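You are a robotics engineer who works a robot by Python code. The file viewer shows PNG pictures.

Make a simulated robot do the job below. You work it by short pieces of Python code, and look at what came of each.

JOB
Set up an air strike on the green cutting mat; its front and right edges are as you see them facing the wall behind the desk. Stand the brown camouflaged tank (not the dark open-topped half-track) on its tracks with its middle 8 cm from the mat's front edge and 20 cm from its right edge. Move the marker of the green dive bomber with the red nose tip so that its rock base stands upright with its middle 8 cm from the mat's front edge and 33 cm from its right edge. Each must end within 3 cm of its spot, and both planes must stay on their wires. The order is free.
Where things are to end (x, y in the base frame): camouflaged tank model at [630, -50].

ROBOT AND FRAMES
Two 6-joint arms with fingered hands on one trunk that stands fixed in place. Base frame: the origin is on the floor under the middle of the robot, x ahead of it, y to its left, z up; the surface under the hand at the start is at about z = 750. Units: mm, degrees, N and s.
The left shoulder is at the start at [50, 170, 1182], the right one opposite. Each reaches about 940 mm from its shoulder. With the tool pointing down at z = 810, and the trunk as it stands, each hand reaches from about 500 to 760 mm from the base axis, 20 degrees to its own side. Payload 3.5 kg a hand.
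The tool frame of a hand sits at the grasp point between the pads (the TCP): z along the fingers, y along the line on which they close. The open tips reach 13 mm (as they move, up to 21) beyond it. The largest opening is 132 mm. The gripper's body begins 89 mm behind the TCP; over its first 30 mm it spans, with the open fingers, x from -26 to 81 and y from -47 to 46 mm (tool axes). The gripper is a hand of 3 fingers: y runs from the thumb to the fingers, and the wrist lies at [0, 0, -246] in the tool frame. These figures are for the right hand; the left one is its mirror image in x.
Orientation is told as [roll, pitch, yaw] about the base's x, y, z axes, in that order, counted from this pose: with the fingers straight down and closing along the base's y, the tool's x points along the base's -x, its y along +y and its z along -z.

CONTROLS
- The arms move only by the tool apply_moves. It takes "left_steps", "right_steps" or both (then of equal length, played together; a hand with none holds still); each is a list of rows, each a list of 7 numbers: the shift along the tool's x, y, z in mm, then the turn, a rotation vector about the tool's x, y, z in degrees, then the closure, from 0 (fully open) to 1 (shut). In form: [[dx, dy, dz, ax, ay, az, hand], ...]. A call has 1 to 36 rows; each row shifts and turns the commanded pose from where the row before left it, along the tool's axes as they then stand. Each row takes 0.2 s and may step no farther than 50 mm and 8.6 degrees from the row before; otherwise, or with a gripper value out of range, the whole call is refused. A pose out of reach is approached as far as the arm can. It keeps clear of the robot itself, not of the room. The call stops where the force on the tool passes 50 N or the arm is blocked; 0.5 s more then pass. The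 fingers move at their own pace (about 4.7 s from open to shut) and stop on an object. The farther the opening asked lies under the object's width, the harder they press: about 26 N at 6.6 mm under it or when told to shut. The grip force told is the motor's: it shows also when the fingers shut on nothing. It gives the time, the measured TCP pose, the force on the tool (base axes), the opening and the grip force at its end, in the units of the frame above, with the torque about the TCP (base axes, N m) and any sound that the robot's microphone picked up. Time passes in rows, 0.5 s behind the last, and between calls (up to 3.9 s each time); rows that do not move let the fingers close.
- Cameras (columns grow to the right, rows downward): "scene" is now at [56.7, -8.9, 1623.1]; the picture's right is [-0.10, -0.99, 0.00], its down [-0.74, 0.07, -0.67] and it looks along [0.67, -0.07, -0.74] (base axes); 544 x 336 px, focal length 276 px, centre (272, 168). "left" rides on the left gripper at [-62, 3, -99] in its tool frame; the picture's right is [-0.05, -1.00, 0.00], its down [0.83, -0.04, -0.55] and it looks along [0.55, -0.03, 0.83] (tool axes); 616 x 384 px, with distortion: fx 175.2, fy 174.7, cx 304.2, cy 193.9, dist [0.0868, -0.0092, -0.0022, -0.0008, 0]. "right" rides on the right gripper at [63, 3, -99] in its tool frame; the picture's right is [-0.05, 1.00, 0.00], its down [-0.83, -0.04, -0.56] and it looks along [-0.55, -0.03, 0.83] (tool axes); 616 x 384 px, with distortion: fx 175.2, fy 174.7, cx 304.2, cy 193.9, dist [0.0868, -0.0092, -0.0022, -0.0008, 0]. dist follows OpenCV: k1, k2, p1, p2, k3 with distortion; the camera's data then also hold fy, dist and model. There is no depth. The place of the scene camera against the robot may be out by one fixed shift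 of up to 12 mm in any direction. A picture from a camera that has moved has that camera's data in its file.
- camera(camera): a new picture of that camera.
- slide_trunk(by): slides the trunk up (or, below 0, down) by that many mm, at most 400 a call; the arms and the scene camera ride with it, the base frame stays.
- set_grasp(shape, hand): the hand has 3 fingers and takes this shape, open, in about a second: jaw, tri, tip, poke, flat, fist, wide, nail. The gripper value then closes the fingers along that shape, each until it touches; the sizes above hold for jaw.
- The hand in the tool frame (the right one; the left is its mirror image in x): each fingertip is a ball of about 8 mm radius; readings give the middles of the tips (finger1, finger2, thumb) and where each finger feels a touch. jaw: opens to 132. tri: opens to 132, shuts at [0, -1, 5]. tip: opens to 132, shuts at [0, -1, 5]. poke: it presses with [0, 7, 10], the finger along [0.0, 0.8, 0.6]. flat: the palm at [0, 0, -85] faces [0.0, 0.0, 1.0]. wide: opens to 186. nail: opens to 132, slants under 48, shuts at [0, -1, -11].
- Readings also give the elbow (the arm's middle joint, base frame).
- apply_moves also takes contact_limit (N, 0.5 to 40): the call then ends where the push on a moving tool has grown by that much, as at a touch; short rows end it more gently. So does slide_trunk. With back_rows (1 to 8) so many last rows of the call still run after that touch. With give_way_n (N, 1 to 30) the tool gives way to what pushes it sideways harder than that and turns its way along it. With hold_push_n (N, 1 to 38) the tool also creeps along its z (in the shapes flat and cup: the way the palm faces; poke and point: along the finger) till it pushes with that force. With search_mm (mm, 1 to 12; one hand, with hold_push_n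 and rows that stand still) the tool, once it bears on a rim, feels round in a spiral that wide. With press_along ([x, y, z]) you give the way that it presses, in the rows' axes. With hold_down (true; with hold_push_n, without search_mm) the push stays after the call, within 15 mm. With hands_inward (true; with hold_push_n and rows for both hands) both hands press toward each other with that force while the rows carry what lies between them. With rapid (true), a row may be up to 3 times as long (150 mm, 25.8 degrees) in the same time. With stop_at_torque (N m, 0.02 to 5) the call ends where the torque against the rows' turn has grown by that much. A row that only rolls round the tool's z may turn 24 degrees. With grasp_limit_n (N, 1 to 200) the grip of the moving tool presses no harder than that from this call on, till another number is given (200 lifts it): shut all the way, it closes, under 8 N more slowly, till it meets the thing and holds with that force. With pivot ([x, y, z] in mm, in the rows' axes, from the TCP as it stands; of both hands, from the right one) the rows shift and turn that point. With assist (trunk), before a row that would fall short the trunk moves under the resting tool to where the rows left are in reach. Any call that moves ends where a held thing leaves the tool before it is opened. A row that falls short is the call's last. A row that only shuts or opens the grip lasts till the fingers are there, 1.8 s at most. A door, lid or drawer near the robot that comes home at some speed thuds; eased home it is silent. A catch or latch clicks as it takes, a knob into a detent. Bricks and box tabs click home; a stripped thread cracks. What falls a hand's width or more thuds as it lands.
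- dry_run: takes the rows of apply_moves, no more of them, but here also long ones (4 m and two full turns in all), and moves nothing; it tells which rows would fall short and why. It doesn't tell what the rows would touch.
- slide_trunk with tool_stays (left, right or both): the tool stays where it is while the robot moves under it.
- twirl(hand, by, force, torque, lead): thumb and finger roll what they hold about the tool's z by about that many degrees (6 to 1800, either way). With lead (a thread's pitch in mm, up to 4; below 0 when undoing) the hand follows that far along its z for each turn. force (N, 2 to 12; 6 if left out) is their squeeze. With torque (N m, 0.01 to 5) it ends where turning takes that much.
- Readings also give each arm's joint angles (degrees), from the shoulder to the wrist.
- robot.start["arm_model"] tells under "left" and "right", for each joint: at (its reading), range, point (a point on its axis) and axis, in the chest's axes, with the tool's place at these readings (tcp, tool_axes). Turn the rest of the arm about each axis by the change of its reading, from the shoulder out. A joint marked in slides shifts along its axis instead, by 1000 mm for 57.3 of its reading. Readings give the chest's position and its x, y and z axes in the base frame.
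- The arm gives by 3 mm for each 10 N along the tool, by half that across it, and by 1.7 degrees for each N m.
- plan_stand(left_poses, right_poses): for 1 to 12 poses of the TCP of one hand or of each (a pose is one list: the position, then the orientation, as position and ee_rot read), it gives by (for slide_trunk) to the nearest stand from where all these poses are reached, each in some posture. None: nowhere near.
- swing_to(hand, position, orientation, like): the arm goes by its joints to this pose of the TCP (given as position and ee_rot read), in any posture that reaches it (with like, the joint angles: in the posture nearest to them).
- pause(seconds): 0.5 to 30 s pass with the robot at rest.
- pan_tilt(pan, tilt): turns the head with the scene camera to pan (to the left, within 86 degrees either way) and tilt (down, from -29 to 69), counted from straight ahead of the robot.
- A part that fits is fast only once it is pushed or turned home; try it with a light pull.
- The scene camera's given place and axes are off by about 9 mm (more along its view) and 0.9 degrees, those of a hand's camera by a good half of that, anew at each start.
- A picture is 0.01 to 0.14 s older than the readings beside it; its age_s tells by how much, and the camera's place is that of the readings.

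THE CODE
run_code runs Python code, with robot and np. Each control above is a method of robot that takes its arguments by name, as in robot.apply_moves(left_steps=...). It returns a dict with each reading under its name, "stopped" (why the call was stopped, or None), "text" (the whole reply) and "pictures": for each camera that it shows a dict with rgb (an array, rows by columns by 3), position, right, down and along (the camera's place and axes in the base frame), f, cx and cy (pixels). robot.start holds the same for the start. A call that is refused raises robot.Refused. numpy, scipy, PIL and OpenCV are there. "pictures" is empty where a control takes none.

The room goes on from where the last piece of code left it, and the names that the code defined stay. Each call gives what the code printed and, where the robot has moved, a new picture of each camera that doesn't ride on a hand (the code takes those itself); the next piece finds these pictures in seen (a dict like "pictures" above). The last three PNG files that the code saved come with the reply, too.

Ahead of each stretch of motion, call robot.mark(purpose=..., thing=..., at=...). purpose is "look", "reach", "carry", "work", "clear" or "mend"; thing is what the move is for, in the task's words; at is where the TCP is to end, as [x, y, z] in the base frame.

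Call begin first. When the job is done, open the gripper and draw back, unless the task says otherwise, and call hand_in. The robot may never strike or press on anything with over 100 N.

Request:
begin()

```text
The code runs in /workdir/runs/start0.
time_s: 0.0
left_position: [543.2, 394.4, 1123.5]
left_ee_rot: [0.1, 0.0, 0.0]
left_wrist_force: [0.4, 0.1, -0.2]
left_moment: [-0.01, -0.01, 0.02]
left_gripper_width: 131.9
left_finger_force: 0.1
left_shape: jaw
left_fingertips: [[-12.4, 73.6, 4.4], [11.7, 74.0, 4.5], [0.6, -74.4, 3.6]]
left_joint angles: [24.4, 109.3, 0.0, 8.7, 0.0, -109.3, 65.6]
left_elbow: [458.9, 353.5, 1338.1]
right_position: [674.7, -105.5, 1042.0]
right_ee_rot: [0.1, 0.1, 0.0]
right_wrist_force: [0.1, -0.8, 0.1]
right_moment: [0.01, 0.01, 0.0]
right_gripper_width: 132.0
right_finger_force: 0.1
right_shape: jaw
right_fingertips: [[11.7, 73.1, 5.3], [-12.0, 74.4, 5.2], [0.6, -75.2, 4.5]]
right_joint angles: [-5.9, 99.7, 0.0, 12.3, 0.0, -99.7, -84.1]
right_elbow: [575.3, -116.9, 1275.5]
trunk travel left (down, up): [-667.0, 43.0]
chest position: [1.2, 0.2, 1180.8]
chest axes: [[1.0, -0.0002, -0.0011], [0.0002, 1.0, -0.0004], [0.0011, 0.0004, 1.0]]
head pan, tilt: [-5.7, 47.9]
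at 0 s; pictures: scene
```

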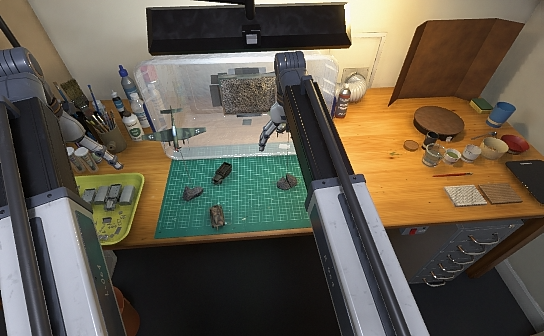

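```python
from PIL import Image
import cv2, json
print(robot.start.keys())
P={}
for c in ['scene','left','right']:
    r=robot.camera(camera=c)
    P[c]=r['pictures'][c]
    print(c,{k:v for k,v in P[c].items() if k!='rgb'})
def save(rgb,name,box=None,s=1):
    im=Image.fromarray(rgb)
    if box: im=im.crop(box)
    im=im.resize((int(im.width*s),int(im.height*s)),Image.BICUBIC)
    im.save(name)
save(P['scene']['rgb'],'s.png',(130,90,360,250),5)
save(P['left']['rgb'],'l.png',None,2)
save(P['right']['rgb'],'r.png',None,2)
print(robot.start['arm_model'])
```

```text
dict_keys(['stopped', 'text', 'time_s', 'left_position', 'left_ee_rot', 'left_wrist_force', 'left_moment', 'left_gripper_width', 'left_finger_force', 'left_shape', 'left_fingertips', 'left_joint angles', 'left_elbow', 'right_position', 'right_ee_rot', 'right_wrist_force', 'right_moment', 'right_gripper_width', 'right_finger_force', 'right_shape', 'right_fingertips', 'right_joint angles', 'right_elbow', 'trunk travel left (down, up)', 'chest position', 'chest axes', 'head pan, tilt', 'pictures', 'arm_model'])
scene {'position': array([  56.7,   -8.9, 1623.1]), 'right': array([-9.95e-02, -9.95e-01,  5.00e-04]), 'down': array([-0.7386,  0.0735, -0.6701]), 'along': array([ 0.6668, -0.067 , -0.7422]), 'f': 275.8, 'cx': 272.0, 'cy': 168.0, 'age_s': 0.022}
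left {'position': array([ 606.1,  396.8, 1222.5]), 'right': array([ 0.0506, -0.9988,  0.0015]), 'down': array([-0.83  , -0.0412,  0.5563]), 'along': array([-0.5555, -0.0293, -0.831 ]), 'f': 175.2, 'cx': 304.2, 'cy': 193.9, 'fy': 174.7, 'dist': array([ 0.0868, -0.0092, -0.0022, -0.0008,  0.    ]), 'model': 'radial', 'age_s': 0.022}
right {'position': array([ 612.6, -102.4, 1142.1]), 'right': array([ 5.230e-02,  9.986e-01, -7.000e-04]), 'down': array([ 0.8305, -0.043 ,  0.5554]), 'along': array([ 0.5546, -0.0296, -0.8316]), 'f': 175.2, 'cx': 304.2, 'cy': 193.9, 'fy': 174.7, 'dist': array([ 0.0868, -0.0092, -0.0022, -0.0008,  0.    ]), 'model': 'radial', 'age_s': 0.025}
{'left': {'at': [24.39, 109.29, 0.0, 8.73, 0.0, -109.29, 65.6], 'range': [[-107.0, 107.0], [38.0, 138.0], [0.0, 0.0], [0.0, 16.0], [-164.0, 164.0], [-115.0, 115.0], [-172.0, 172.0]], 'point': [[48.9, 169.6, -129.1], [48.8, 169.6, 0.9], [306.5, 286.4, 100.3], [454.7, 353.6, 157.5], [454.7, 353.6, 157.5], [540.7, 392.6, 190.6], [540.7, 392.6, 125.6]], 'axis': [[-0.0011, -0.0004, 1.0], [0.4129, -0.9108, 0.0001], [0.0, 0.0, 0.0], [0.8593, 0.3896, 0.3315], [-0.8593, -0.3896, -0.3315], [0.4129, -0.9108, 0.0001], [-0.0011, -0.0004, 1.0]], 'slides': [False, False, False, True, False, False, False], 'tcp': [540.9, 392.7, -55.7], 'tool_axes': [[-1.0, 0.0002, -0.0011], [0.0002, 1.0, 0.0004], [0.0011, 0.0004, -1.0]]}, 'right': {'at': [-5.9, 99.69, 0.0, 12.32, 0.0, -99.69, -84.09], 'range': [[-107.0, 107.0], [38.0, 138.0], [0.0, 0.0], [0.0, 16.0], [-164.0, 164.0], [-115.0, 115.0], [-172.0, 172.0]], 'point': [[48.9, -170.4, -129.3], [48.8, -170.4, 0.7], [342.9, -140.1, 51.6], [573.3, -116.3, 91.4], [573.3, -116.3, 91.4], [671.4, -106.2, 108.4], [671.4, -106.1, 43.4]], 'axis': [[0.0011, 0.0004, -1.0], [0.1027, -0.9947, -0.0003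], [0.0, 0.0, 0.0], [0.9803, 0.1012, 0.1695], [0.9803, 0.1012, 0.1695], [0.1027, -0.9947, -0.0002], [0.0011, 0.0003, -1.0]], 'slides': [False, False, False, True, False, False, False], 'tcp': [671.6, -106.1, -138.0], 'tool_axes': [[-1.0, 0.0002, -0.0011], [0.0002, 1.0, 0.0003], [0.0011, 0.0003, -1.0]]}}
at 0 s; pictures: s.png, l.png, r.png
```

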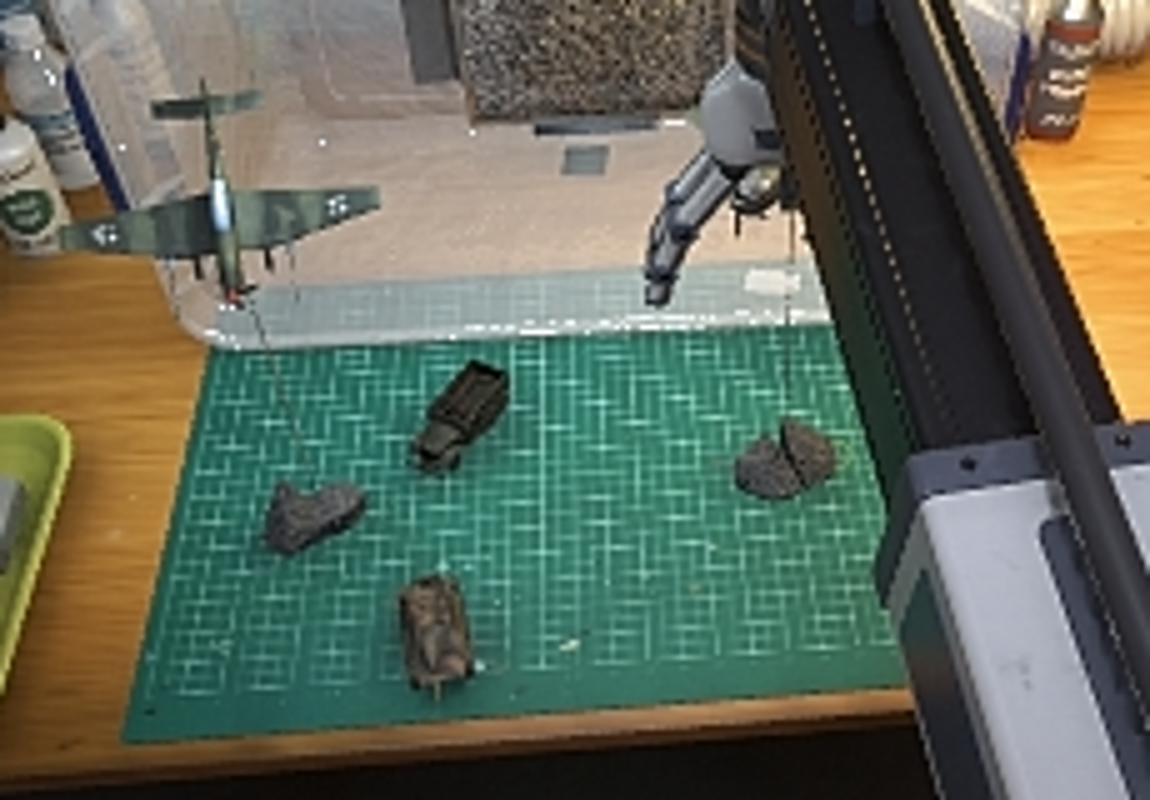

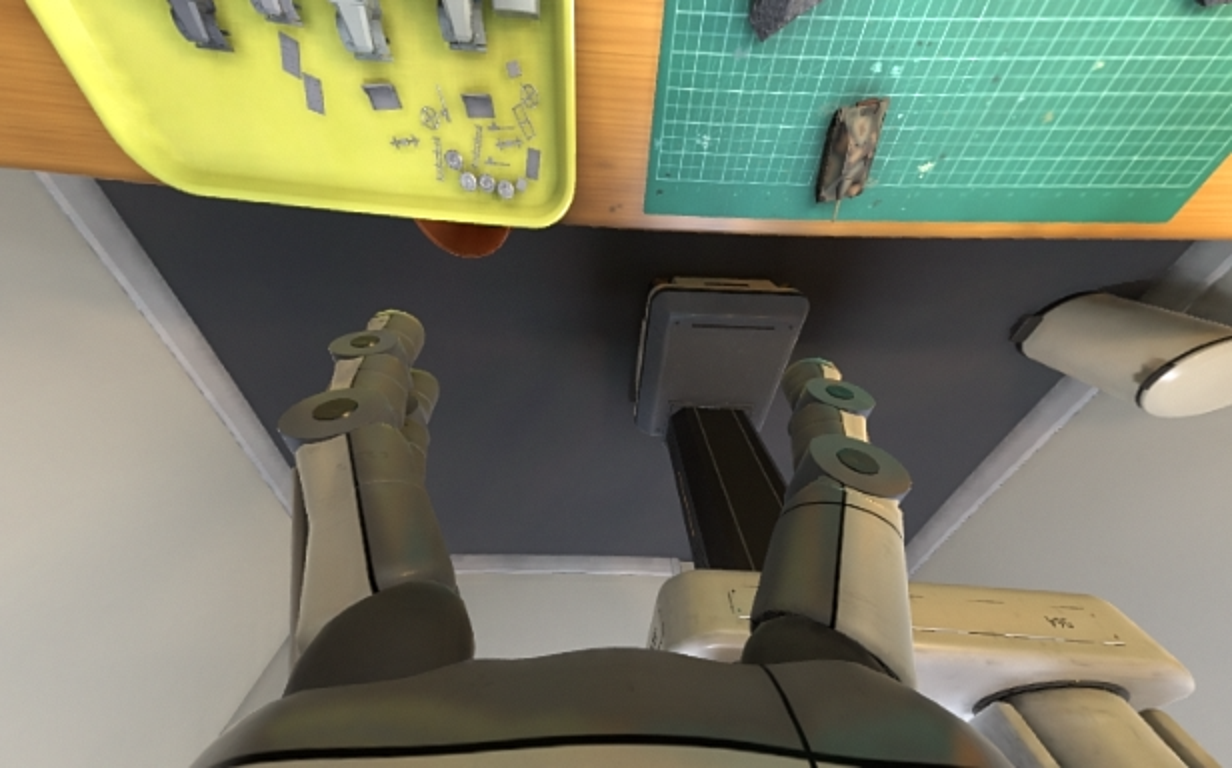

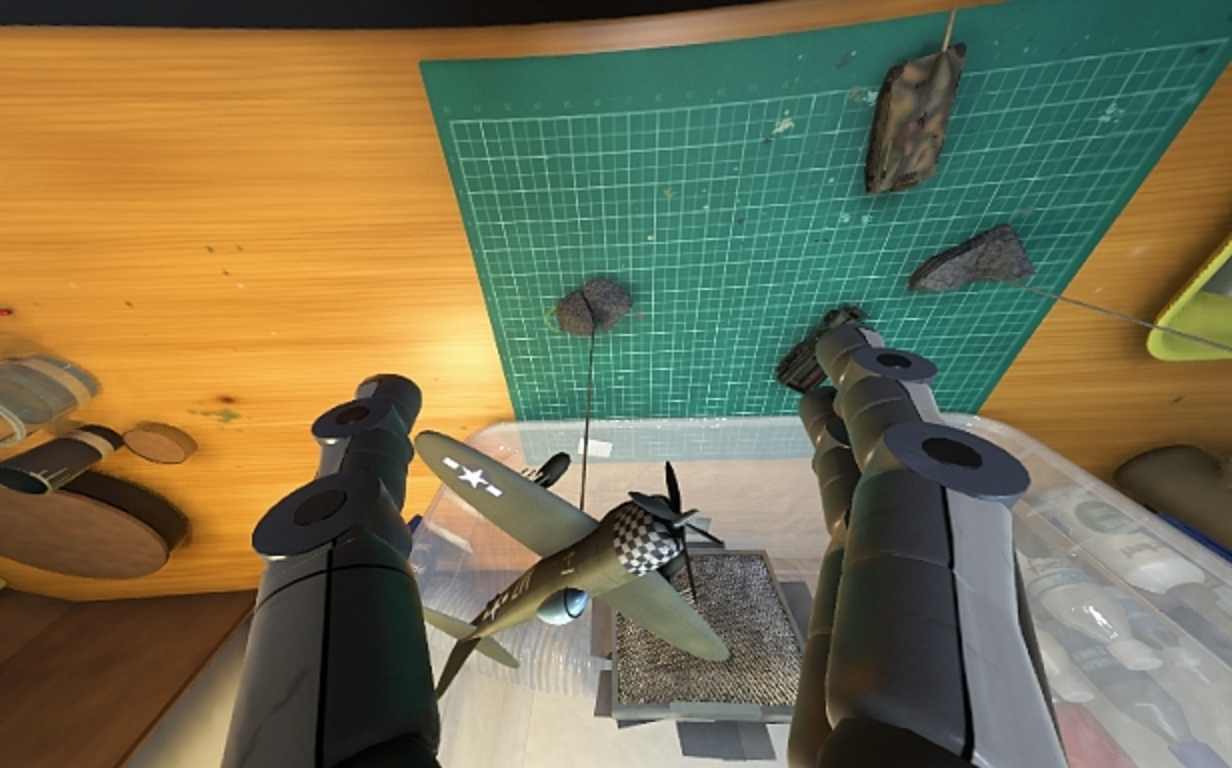

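```python
def ray(p,u,v):
    if 'dist' in p:
        K=np.array([[p['f'],0,p['cx']],[0,p['fy'],p['cy']],[0,0,1]])
        xy=cv2.undistortPointsIter(np.array([[[u,v]]],float),K,np.array(p['dist']),None,None,(3,100,1e-9))[0,0]
    else: xy=np.array([(u-p['cx'])/p['f'],(v-p['cy'])/p['f']])
    d=xy[0]*np.array(p['right'])+xy[1]*np.array(p['down'])+np.array(p['along'])
    return np.array(p['position']),d/np.linalg.norm(d)
def onz(p,u,v,z=750):
    o,d=ray(p,u,v); return o+d*(z-o[2])/d[2]
def proj(p,X):
    X=np.array(X,float)-p['position']
    c=np.array([X@p['right'],X@p['down'],X@p['along']])
    if 'dist' in p:
        K=np.array([[p['f'],0,p['cx']],[0,p['fy'],p['cy']],[0,0,1]])
        return cv2.projectPoints(c[None],np.zeros(3),np.zeros(3),K,np.array(p['dist']))[0][0,0]
    return np.array([p['cx']+p['f']*c[0]/c[2],p['cy']+p['f']*c[1]/c[2]])
def tri(*obs):
    A=np.zeros((3,3));b=np.zeros(3);R=[ray(*o) for o in obs]
    for o,d in R:
        M=np.eye(3)-np.outer(d,d);A+=M;b+=M@o
    X=np.linalg.solve(A,b)
    return X.round(1),[round(float(np.linalg.norm(np.cross(X-o,d))),1) for o,d in R]
S,L,Rr=P['scene'],P['left'],P['right']
s=lambda x,y:(S,130+x/5-.5,90+y/5-.5)
l=lambda x,y:(L,x/2-.5,y/2-.5)
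r_=lambda x,y:(Rr,x/2-.5,y/2-.5)
np.set_printoptions(precision=1,suppress=True)
print('FL',onz(*s(122,742)),onz(*l(644,212)),tri(s(122,742),l(644,212)))
print('FR',onz(*r_(419,61)),onz(*l(1167,222)),tri(r_(419,61),l(1167,222)))
print('front',onz(*s(905,686)),onz(*r_(1000,3)),onz(*r_(700,42)))
print('right edge',onz(*r_(515,418)))
print('tank',onz(*s(436,635),765),onz(*l(852,150),765),onz(*r_(914,122),765),tri(s(436,635),l(852,150),r_(914,122)))
print('gun tip',tri(s(437,700),l(834,221),r_(955,8)))
print('rock',onz(*s(312,518),758),onz(*r_(975,262),758),tri(s(312,518),r_(975,262)))
print('rock2',onz(*s(785,460),758),onz(*r_(594,305),758),tri(s(785,460),r_(594,305)))
print('halftrack',onz(*s(460,415),765))
save(Rr['rgb'],'r.png',(400,0,616,210),5)
save(L['rgb'],'l.png',(340,0,500,130),7)
save(S['rgb'],'s.png',(135,95,235,210),9)
```

```text
FL [556.5 352.6 750. ] [546.  351.7 750. ] (array([548.9, 350.5, 760.4]), [2.7, 2.7])
FR [ 555.8 -249.8  750. ] [ 543.  -230.1  750. ] (array([ 546.3, -258.7,  727.5]), [6.2, 6.2])
front [ 545.9 -196.6  750. ] [555.7 182.1 750. ] [554.8 -29.2 750. ]
right edge [ 917.  -252.4  750. ]
tank [612.2 136.2 765. ] [608.9 145.3 765. ] [617.4 144.5 765. ] (array([613.3, 141.6, 763.4]), [5.0, 5.1, 5.2])
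gun tip (array([552.7, 136.2, 772.6]), [4.2, 7.4, 5.6])
rock [733.5 237.3 758. ] [736.4 256.1 758. ] (array([727. , 236.1, 773.7]), [5.1, 5.1])
rock2 [ 754.8 -138.1  758. ] [ 753.8 -127.5  758. ] (array([ 750.4, -132.1,  764.7]), [5.1, 5.1])
halftrack [823.4 123.7 765. ]
at 0 s; pictures: r.png, l.png, s.png
```

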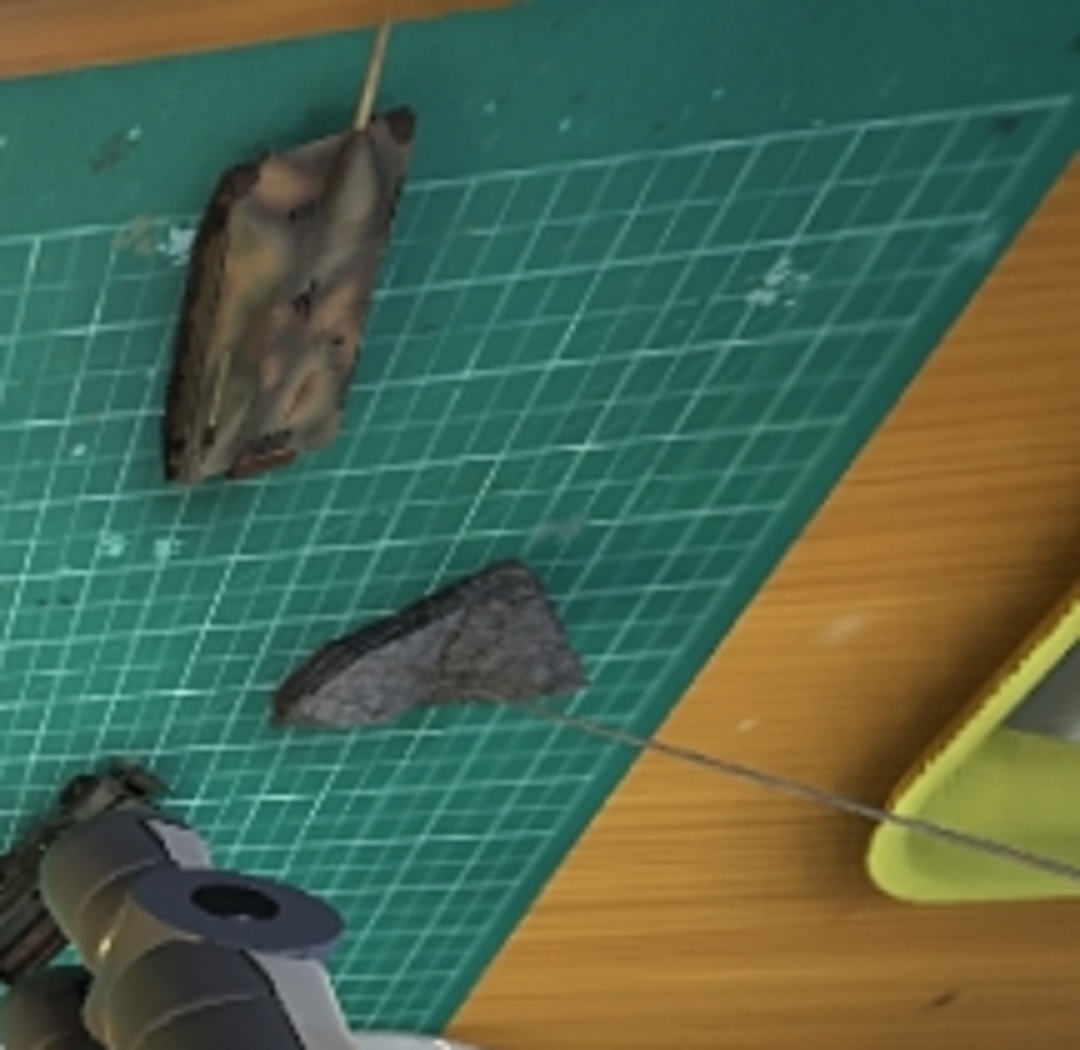

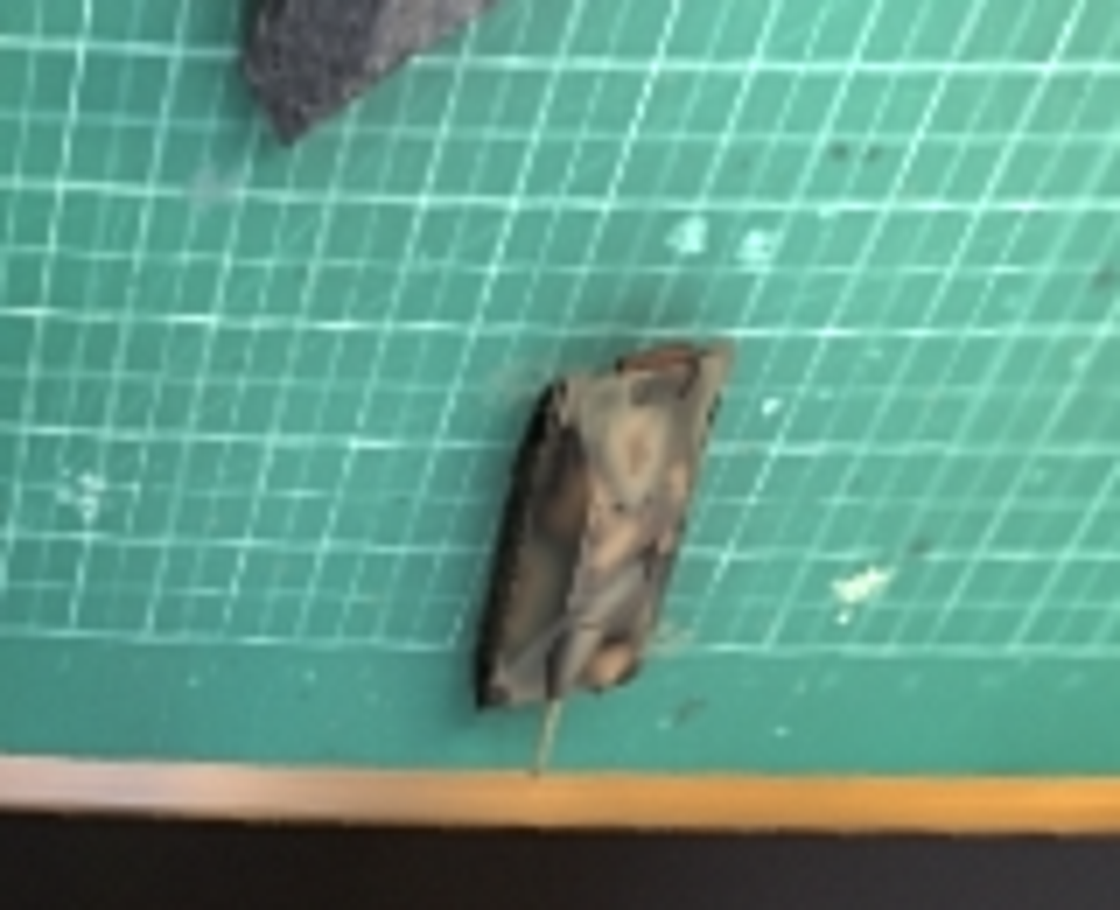

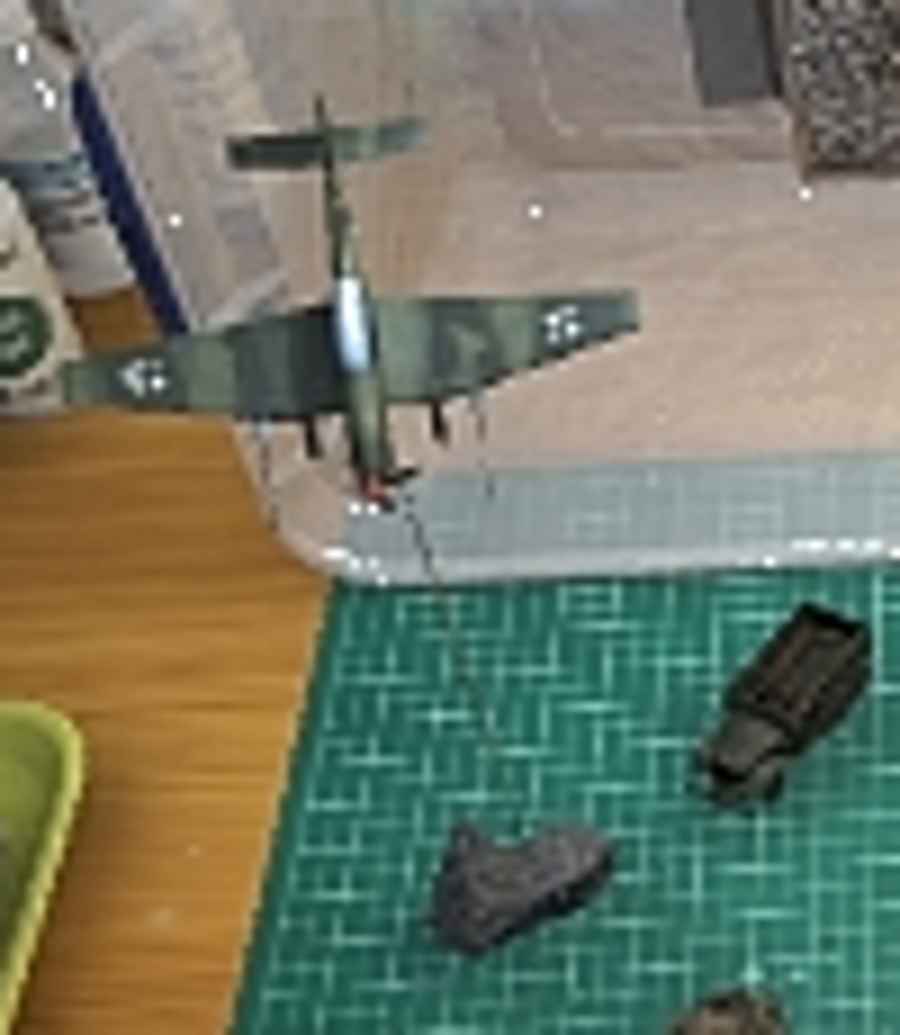

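```python
def ortho(p,x0,x1,y0,y1,z,res=1.0,grid=50):
    xs=np.arange(x1,x0,-1/res);ys=np.arange(y1,y0,-1/res)
    X,Y=np.meshgrid(xs,ys,indexing='ij')
    W=np.stack([X,Y,np.full_like(X,z)],-1).reshape(-1,3)-p['position']
    c=np.stack([W@p['right'],W@p['down'],W@p['along']],-1)
    a=c[:,0]/c[:,2];b=c[:,1]/c[:,2]
    if 'dist' in p:
        k1,k2,p1,p2,k3=p['dist'];r2=a*a+b*b;f=1+k1*r2+k2*r2*r2
        a2=a*f+2*p1*a*b+p2*(r2+2*a*a);b2=b*f+p1*(r2+2*b*b)+2*p2*a*b
        u=p['cx']+p['f']*a2;v=p['cy']+p['fy']*b2
        u[(r2>6)|(c[:,2]<0)]=-10
    else: u=p['cx']+p['f']*a;v=p['cy']+p['f']*b
    im=cv2.remap(p['rgb'],u.reshape(X.shape).astype('f4'),v.reshape(X.shape).astype('f4'),cv2.INTER_CUBIC)
    im=np.ascontiguousarray(im)
    if grid:
        for x in range(int(np.ceil(x0/grid))*grid,int(x1)+1,grid):
            rr=int((x1-x)*res);cv2.line(im,(0,rr),(im.shape[1],rr),(255,0,0),1);cv2.putText(im,str(x),(2,rr-2),0,.45,(255,255,0),1)
        for y in range(int(np.ceil(y0/grid))*grid,int(y1)+1,grid):
            cc=int((y1-y)*res);cv2.line(im,(cc,0),(cc,im.shape[0]),(255,0,0),1);cv2.putText(im,str(y),(cc+2,12),0,.45,(255,255,0),1)
    return im
save(ortho(Rr,500,950,-300,400,750,1.8),'r.png')
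save(ortho(L,500,950,-300,400,750,1.8),'l.png')
save(ortho(S,500,950,-300,400,750,1.8),'s.png')
# stuka wire: plane from scene cam, plane from right cam
s9=lambda x,y:(S,135+x/9-.5,95+y/9-.5)
r5=lambda x,y:(Rr,400+x/5-.5,y/5-.5)
o1,a=ray(*r5(540,710));_,b=ray(*r5(1078,868));n=np.cross(a,b)
for pt in [(515,810),(480,720),(430,560),(405,500),(355,350)]:
    o,d=ray(*s9(*pt));t=((o1-o)@n)/(d@n);print(pt,o+t*d)
for z in (900,930,960,990):
    print(z,'stuka mid',onz(*s9(355,350),z),'nose',onz(*s9(375,495),z),'tips',onz(*s9(60,385),z),onz(*s9(640,310),z))
    print('   p47 mid',onz(*r_(578,560),z),'nose',onz(*r_(695,515),z),'tips',onz(*r_(420,435),z),onz(*r_(725,657),z))
```

```text
(515, 810) [733.7 227.  810.1]
(480, 720) [734.  228.6 867.7]
(430, 560) [732.6 226.2 960.5]
(405, 500) [733.1 227.9 991.4]
(355, 350) [ 732.4  227.  1063.5]
900 stuka mid [929.8 296.  900. ] nose [835.3 275.  900. ] tips [918.9 420.8 900. ] [945.  172.1 900. ]
   p47 mid [1020.4 -161.6  900. ] nose [942.5 -27.6 900. ] tips [ 815.  -281.5  900. ] [1286.3   42.4  900. ]
930 stuka mid [893.6 283.3 930. ] nose [803.  263.2 930. ] tips [883.2 403.  930. ] [908.1 164.6 930. ]
   p47 mid [ 969.9 -154.3  930. ] nose [901.6 -36.9 930. ] tips [ 789.9 -259.3  930. ] [1202.8   24.4  930. ]
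960 stuka mid [857.4 270.7 960. ] nose [770.7 251.4 960. ] tips [847.4 385.1 960. ] [871.3 157.1 960. ]
   p47 mid [ 919.3 -147.   960. ] nose [860.7 -46.1 960. ] tips [ 764.8 -237.1  960. ] [1119.3    6.5  960. ]
990 stuka mid [821.2 258.  990. ] nose [738.4 239.7 990. ] tips [811.6 367.3 990. ] [834.4 149.6 990. ]
   p47 mid [ 868.8 -139.6  990. ] nose [819.8 -55.4 990. ] tips [ 739.7 -214.9  990. ] [1035.9  -11.4  990. ]
at 0 s; pictures: r.png, l.png, s.png
```

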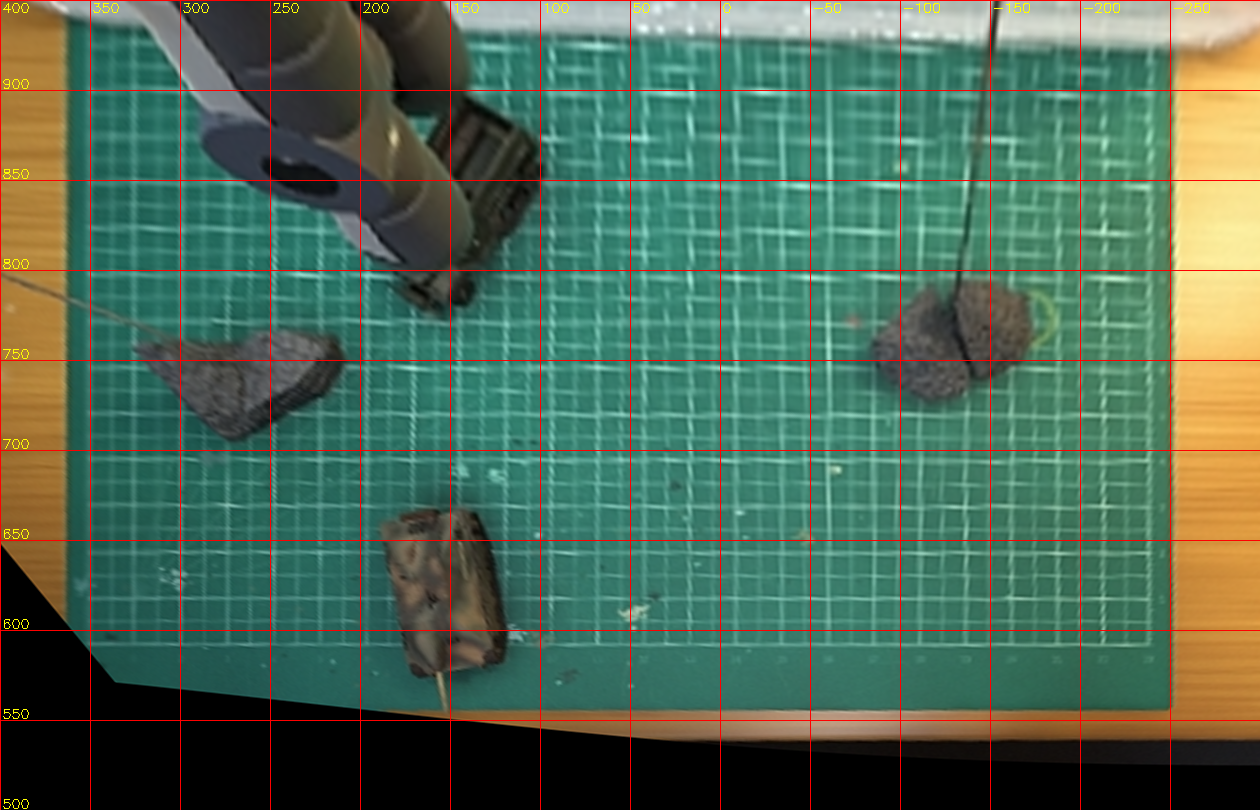

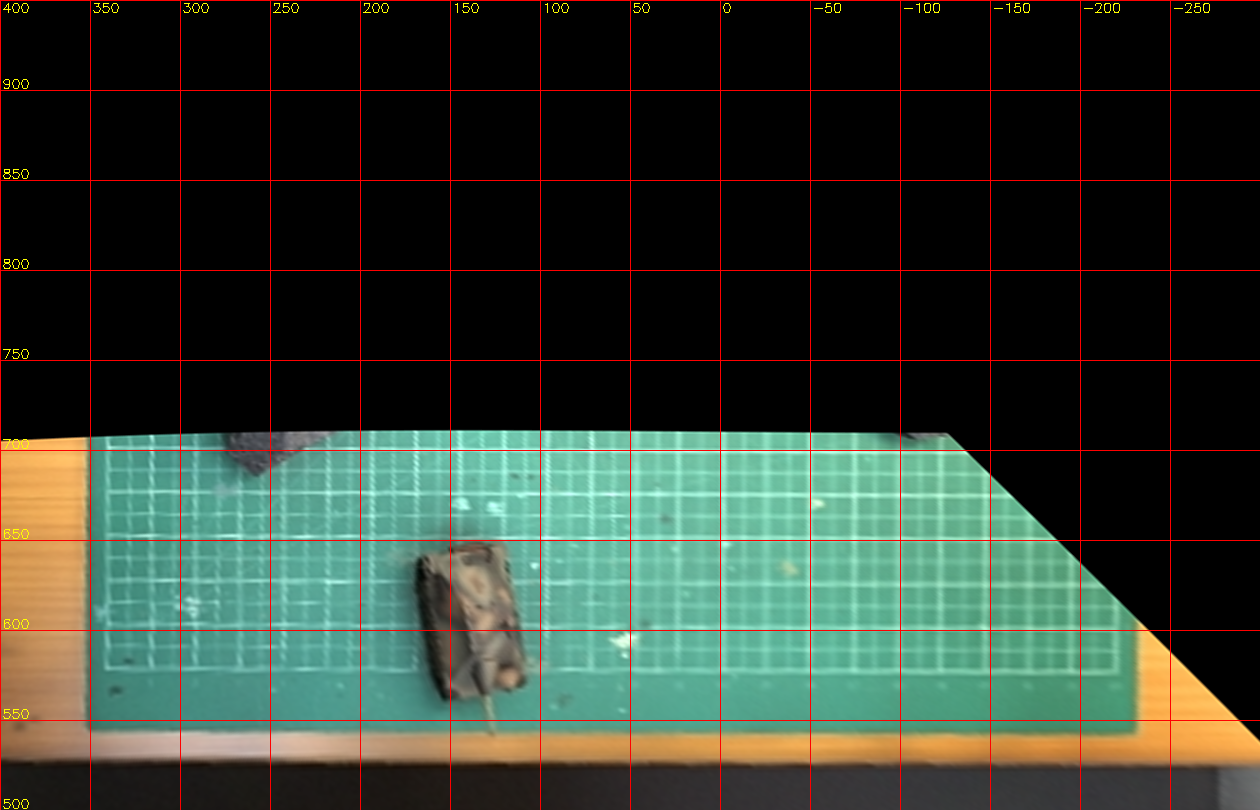

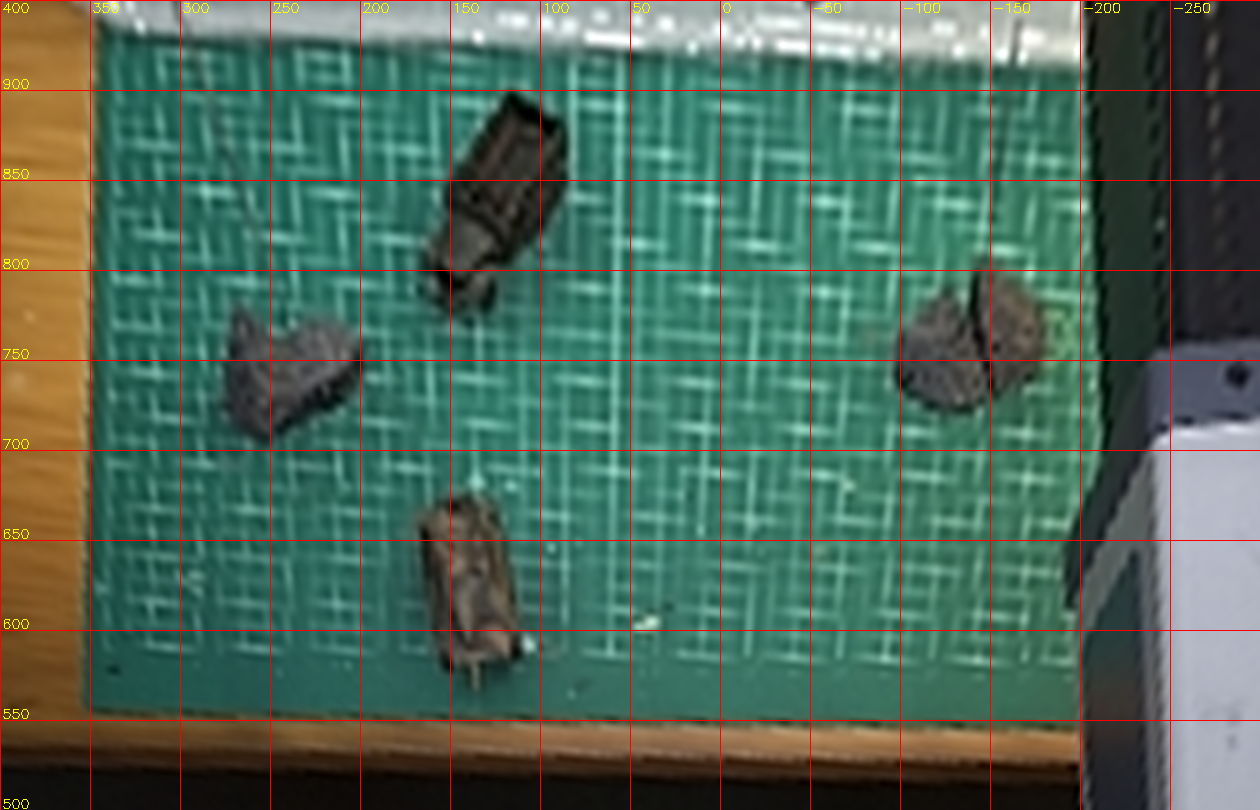

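```python
from scipy.spatial.transform import Rotation as Ro, Slerp
from scipy.interpolate import CubicSpline, PchipInterpolator
R0=np.diag([-1.,1,-1])
def RR(e): return Ro.from_euler('xyz',e,degrees=True).as_matrix()@R0
last=robot.start
def pose(h): return np.array(last[h+'_position'],float),RR(last[h+'_ee_rot'])
def path(h,pts,e,g0,g1,n,rot=(0,1),grip=(0,1),start=None,ease=True):
    p0,Ra=start or pose(h)
    pts=np.array([p0]+[np.array(p,float) for p in pts])
    d=np.r_[0,np.cumsum(np.linalg.norm(np.diff(pts,axis=0),axis=1)+1e-6)];d/=d[-1]
    sp=PchipInterpolator(d,pts)
    Rb=RR(e) if e is not None else Ra
    sl=Slerp([0,1],Ro.from_matrix([Ra,Rb]))
    rows=[];p,R=p0,Ra
    for i in range(1,n+1):
        t=i/n;u=(0.35*t+0.65*(3*t*t-2*t**3)) if ease else t
        q=sp(u);a=np.clip((u-rot[0])/(rot[1]-rot[0]),0,1);Rn=sl(a).as_matrix()
        g=g0+(g1-g0)*np.clip((u-grip[0])/(grip[1]-grip[0]),0,1)
        rows.append([float(x) for x in [*(R.T@(q-p)),*Ro.from_matrix(R.T@Rn).as_rotvec(degrees=True),g]])
        p,R=q,Rn
    return rows
def show(r,h='right'):
    global last
    last=r
    print('stopped',r['stopped'])
    print('\n'.join(x for x in r['text'].split('\n') if not x.startswith('left' if h=='right' else 'right')))
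print('p47 nose',tri(s(738,205),r_(695,515)))
print('rock front',tri(s9(470,948),r5(515,565),(L,340+288/7-.5,143/7-.5)),'peak',tri(s9(462,825),r5(585,685)),'right',tri(s9(610,865),r5(272,715)))
rows=path('right',[[600,-100,1032],[572,-10,975],[582,105,895],[597,138,845]],[0,-12,11],0,0.3,18,rot=(0.15,0.9),grip=(0.25,0.9))
print(np.array(rows))
print(robot.dry_run(right_steps=rows)['text'])
save(S['rgb'],'s.png',(240,40,340,160),8)
```

```text
p47 nose (array([ 681.6,  -86.8, 1091.5]), [0.0, 0.0])
rock front (array([695.1, 256.7, 764.2]), [5.5, 8.4, 11.9]) peak (array([728.7, 249.1, 815.2]), [4.3, 4.3]) right (array([752.1, 202.7, 753.7]), [6.1, 6.1])
[[12.5  0.1  0.3 -0.   0.  -0.   0. ]
 [17.2  0.5  1.1  0.   0.   0.   0. ]
 [19.5  1.2  2.4  0.   0.   0.   0. ]
 [17.9  2.   3.7 -0.  -0.2 -0.1  0. ]
 [11.6  4.   5.2 -0.1 -1.  -0.9  0. ]
 [ 9.5 15.2 10.3 -0.1 -1.1 -1.   0. ]
 [ 7.7 25.2 15.  -0.1 -1.1 -1.   0. ]
 [ 4.6 29.1 17.2 -0.1 -1.2 -1.1  0.1]
 [ 0.6 25.4 16.3 -0.1 -1.2 -1.1  0.1]
 [-1.5 24.3 15.5 -0.1 -1.2 -1.1  0.1]
 [-2.5 24.2 15.5 -0.1 -1.2 -1.1  0.2]
 [-3.  22.4 15.7 -0.1 -1.1 -1.   0.2]
 [-3.  19.3 15.9 -0.1 -1.1 -1.   0.2]
 [-2.4 15.3 15.9 -0.1 -1.  -0.9  0.3]
 [-2.7 11.5 16.1 -0.1 -0.9 -0.8  0.3]
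 [-3.1  8.4 15.3 -0.  -0.1 -0.1  0.3]
 [-2.7  6.  12.8  0.   0.   0.   0.3]
 [-1.8  3.9  9.2  0.   0.   0.   0.3]]
every row is in reach
right fingertips at the last pose, as now bent (base frame): [[571.0, 208.0, 837.0], [594.0, 213.0, 842.0], [611.0, 64.0, 841.0]]
at 0 s; pictures: scene, s.png
```

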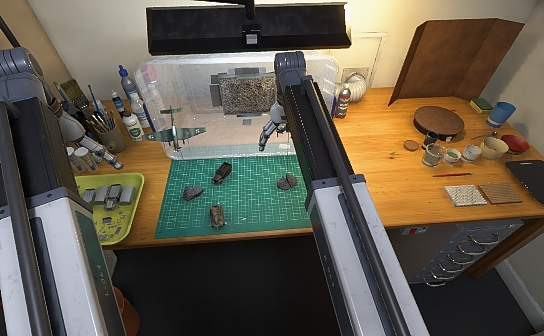

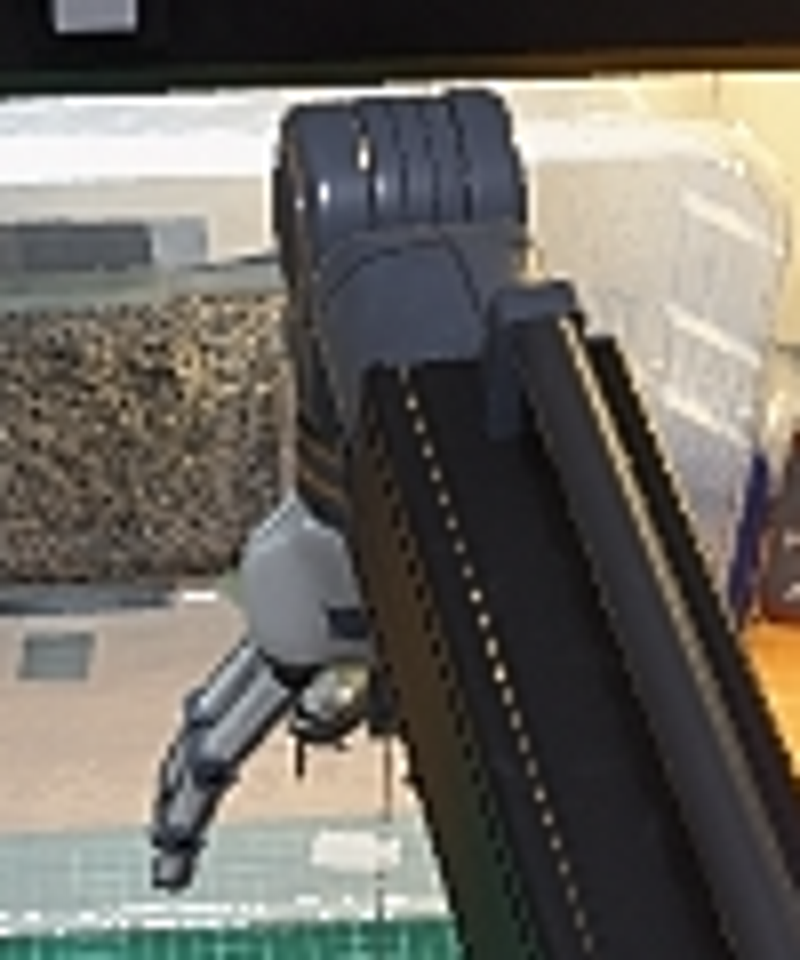

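```python
robot.mark(purpose='reach',thing='brown camouflaged tank',at=[613,141,777])
show(robot.apply_moves(right_steps=rows))
R1=robot.camera(camera='right')['pictures']['right']; last1=last
save(R1['rgb'],'r.png',None,2)
save(ortho(R1,520,820,20,320,752,3.5),'o.png')
```

```text
stopped None
time_s: 4.8
right_position: [595.3, 137.0, 843.9]
right_ee_rot: [-0.2, -11.8, 10.9]
right_wrist_force: [-0.3, -0.3, -0.3]
right_moment: [-0.01, 0.0, -0.02]
right_gripper_width: 90.1
right_finger_force: 0.1
right_shape: jaw
right_fingertips: [[11.9, 54.0, 6.0], [-12.0, 54.1, 5.4], [0.3, -55.2, 4.4]]
right_joint angles: [-31.0, 80.6, 0.0, 9.5, -4.6, -69.5, -68.6]
right_elbow: [457.0, 74.9, 1102.8]
right joints allow a turn about the tool's z of: [240.0, -100.0]
trunk travel left (down, up): [-667.0, 43.0]
chest position: [1.0, 0.5, 1180.8]
chest axes: [[1.0, 0.0, -0.0009], [0.0, 1.0, -0.0006], [0.0009, 0.0006, 1.0]]
head pan, tilt: [-5.7, 47.9]
at 5 s; pictures: scene, r.png, o.png
```

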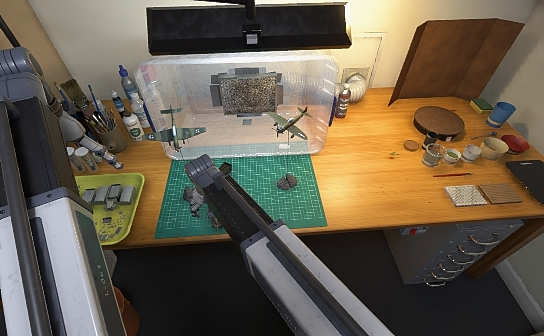

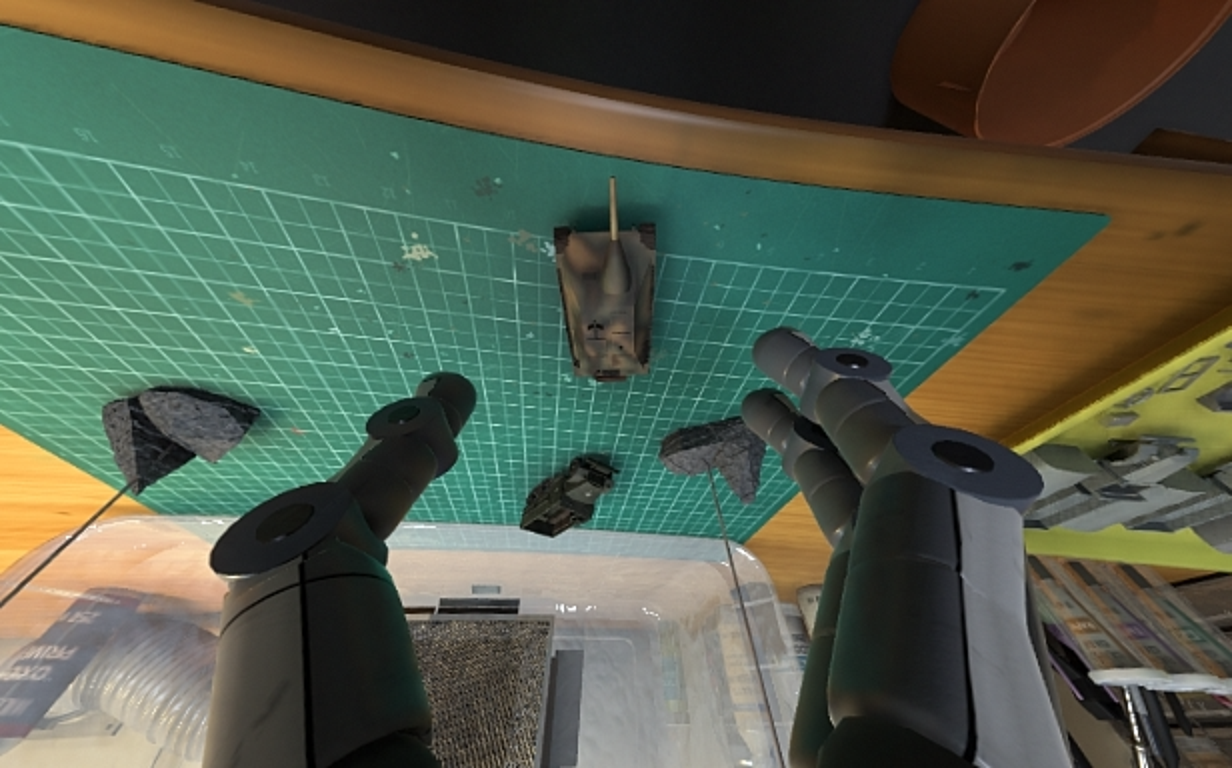

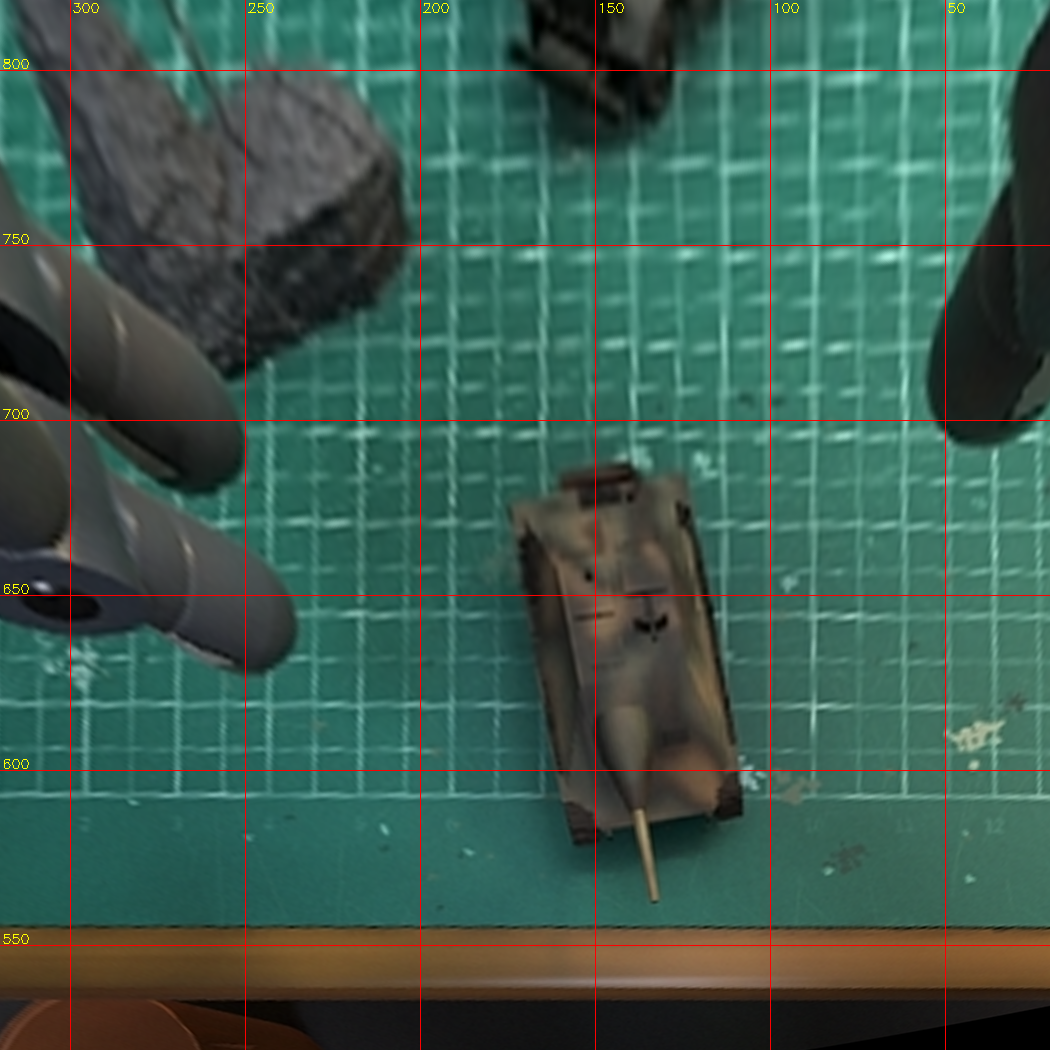

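```python
from scipy.optimize import least_squares
S1=seen['scene']
def corr(p,x):
    q=dict(p);C=np.array([p['right'],p['down'],p['along']]).T
    C2=C@Ro.from_rotvec(x[3:6],degrees=True).as_matrix()
    q['position']=np.array(p['position'])+C@x[:3];q['right'],q['down'],q['along']=C2.T
    return q
h=lambda x,y:(x/2-.5,y/2-.5)
obs=[]
for k,v in dict(ys=(783,125),tan=(669,193),sy=(651,238),cl=(1110,113),dk=(843,62),b1=(845,218),FR=(419,61)).items(): obs.append((0,Rr,k,h(*v)))
obs.append((0,Rr,'gl',r5(1068,98)[1:]))
for k,v in dict(ys=(417,252),tan=(241,298),sy=(249,350),cl=(866,337),dk=(487,185),b1=(568,379),FL=(1109,215),gl=(1004,289)).items(): obs.append((0,R1,k,h(*v)))
for k,v in dict(ys=(926,167),tan=(1020,117),sy=(1099,65),cl=(704,140),dk=(875,203),b1=(896,71),FL=(644,212),FR=(1167,222)).items(): obs.append((1,L,k,h(*v)))
for k,v in dict(ys=(570,644),FL=(122,742),tan=(696,588),sy=(711,549)).items(): obs.append((2,S,k,s(*v)[1:]))
def solve():
    names=sorted({o[2] for o in obs})
    x0=np.r_[np.zeros(18),752,np.concatenate([onz(*[(o[1],*o[3]) for o in obs if o[2]==n][0])[:2] for n in names])]
    def f(x):
        r=[];pt={n:np.r_[x[19+2*i:21+2*i],x[18]] for i,n in enumerate(names)}
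        for c,p,k,uv in obs: r+=list((proj(corr(p,x[6*c:6*c+6]),pt[k])-uv)/0.6)
        r+=list(x[:18]/np.array([3,3,3,.35,.35,.35]*2+[6,6,8,.6,.6,.6]))
        r+=list((pt['FR'][:2]-[550,-250])/3)+[(pt['FL'][0]-pt['FR'][0])/2,(x[18]-751)/4]
        return np.array(r)
    sol=least_squares(f,x0);x=sol.x
    print('cost',sol.cost,'z',x[18],np.sqrt(np.linalg.inv(sol.jac.T@sol.jac)[18,18]));print(x[:18].reshape(3,6).round(2).tolist());print({n:x[19+2*i:21+2*i] for i,n in enumerate(names)})
    return x
cal=solve()
cR=lambda p:corr(p,cal[:6]);cL=lambda p:corr(p,cal[6:12]);cS=lambda p:corr(p,cal[12:18])
l7=lambda x,y:(cL(L),340+x/7-.5,y/7-.5)
r5=lambda x,y:(cR(Rr),400+x/5-.5,y/5-.5)
s9=lambda x,y:(cS(S),135+x/9-.5,95+y/9-.5)
q1=lambda x,y:(cR(R1),*h(x,y))
print('gun',tri(q1(612,177),r5(388,20),l7(537,772)))
print('front left',tri(q1(655,224),r5(413,108),l7(480,708)))
print('front right',tri(q1(555,227),r5(228,170)))
print('rear right',tri(q1(576,378),r5(172,482),l7(733,342)))
print('rear left',tri(q1(648,376),r5(335,445),l7(555,380)))
print('rock peak',tri(q1(749,504),r5(585,685),s9(462,825)))
print('wire base',tri(q1(709,462),r5(425,668)))
save(R1['rgb'],'r.png',(270,80,400,270),6)
```

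```text
cost 176.41222729439932 z 749.8496011037465 1.96329005735339
[[-0.34, -6.83, 4.89, 0.4, -0.3, -0.11], [0.12, 3.18, -8.84, 0.61, 0.64, 0.19], [-2.49, 2.77, 15.41, 0.04, -0.15, -0.64]]
{'FL': array([552.1, 345.2]), 'FR': array([ 551.7, -251.5]), 'b1': array([679. , 116.5]), 'cl': array([622.4, 289.4]), 'dk': array([569.7,  77.9]), 'gl': array([587.3, 336.1]), 'sy': array([682.9, -67.5]), 'tan': array([641.5, -46.8]), 'ys': array([603.9,  41.6])}
gun (array([553.3, 129.4, 773.6]), [1.0, 1.0, 0.5])
front left (array([570.1, 150.5, 764.8]), [1.1, 1.1, 0.5])
front right (array([578. , 108.4, 760.2]), [0.3, 0.3])
rear right (array([657.6, 120.9, 768.9]), [2.5, 2.0, 0.8])
rear left (array([650.2, 165.3, 770.4]), [0.3, 1.0, 1.1])
rock peak (array([726.4, 248.9, 806. ]), [0.7, 1.2, 1.0])
wire base (array([727.3, 227.5, 774.1]), [0.1, 0.1])
at 5 s; pictures: r.png
```

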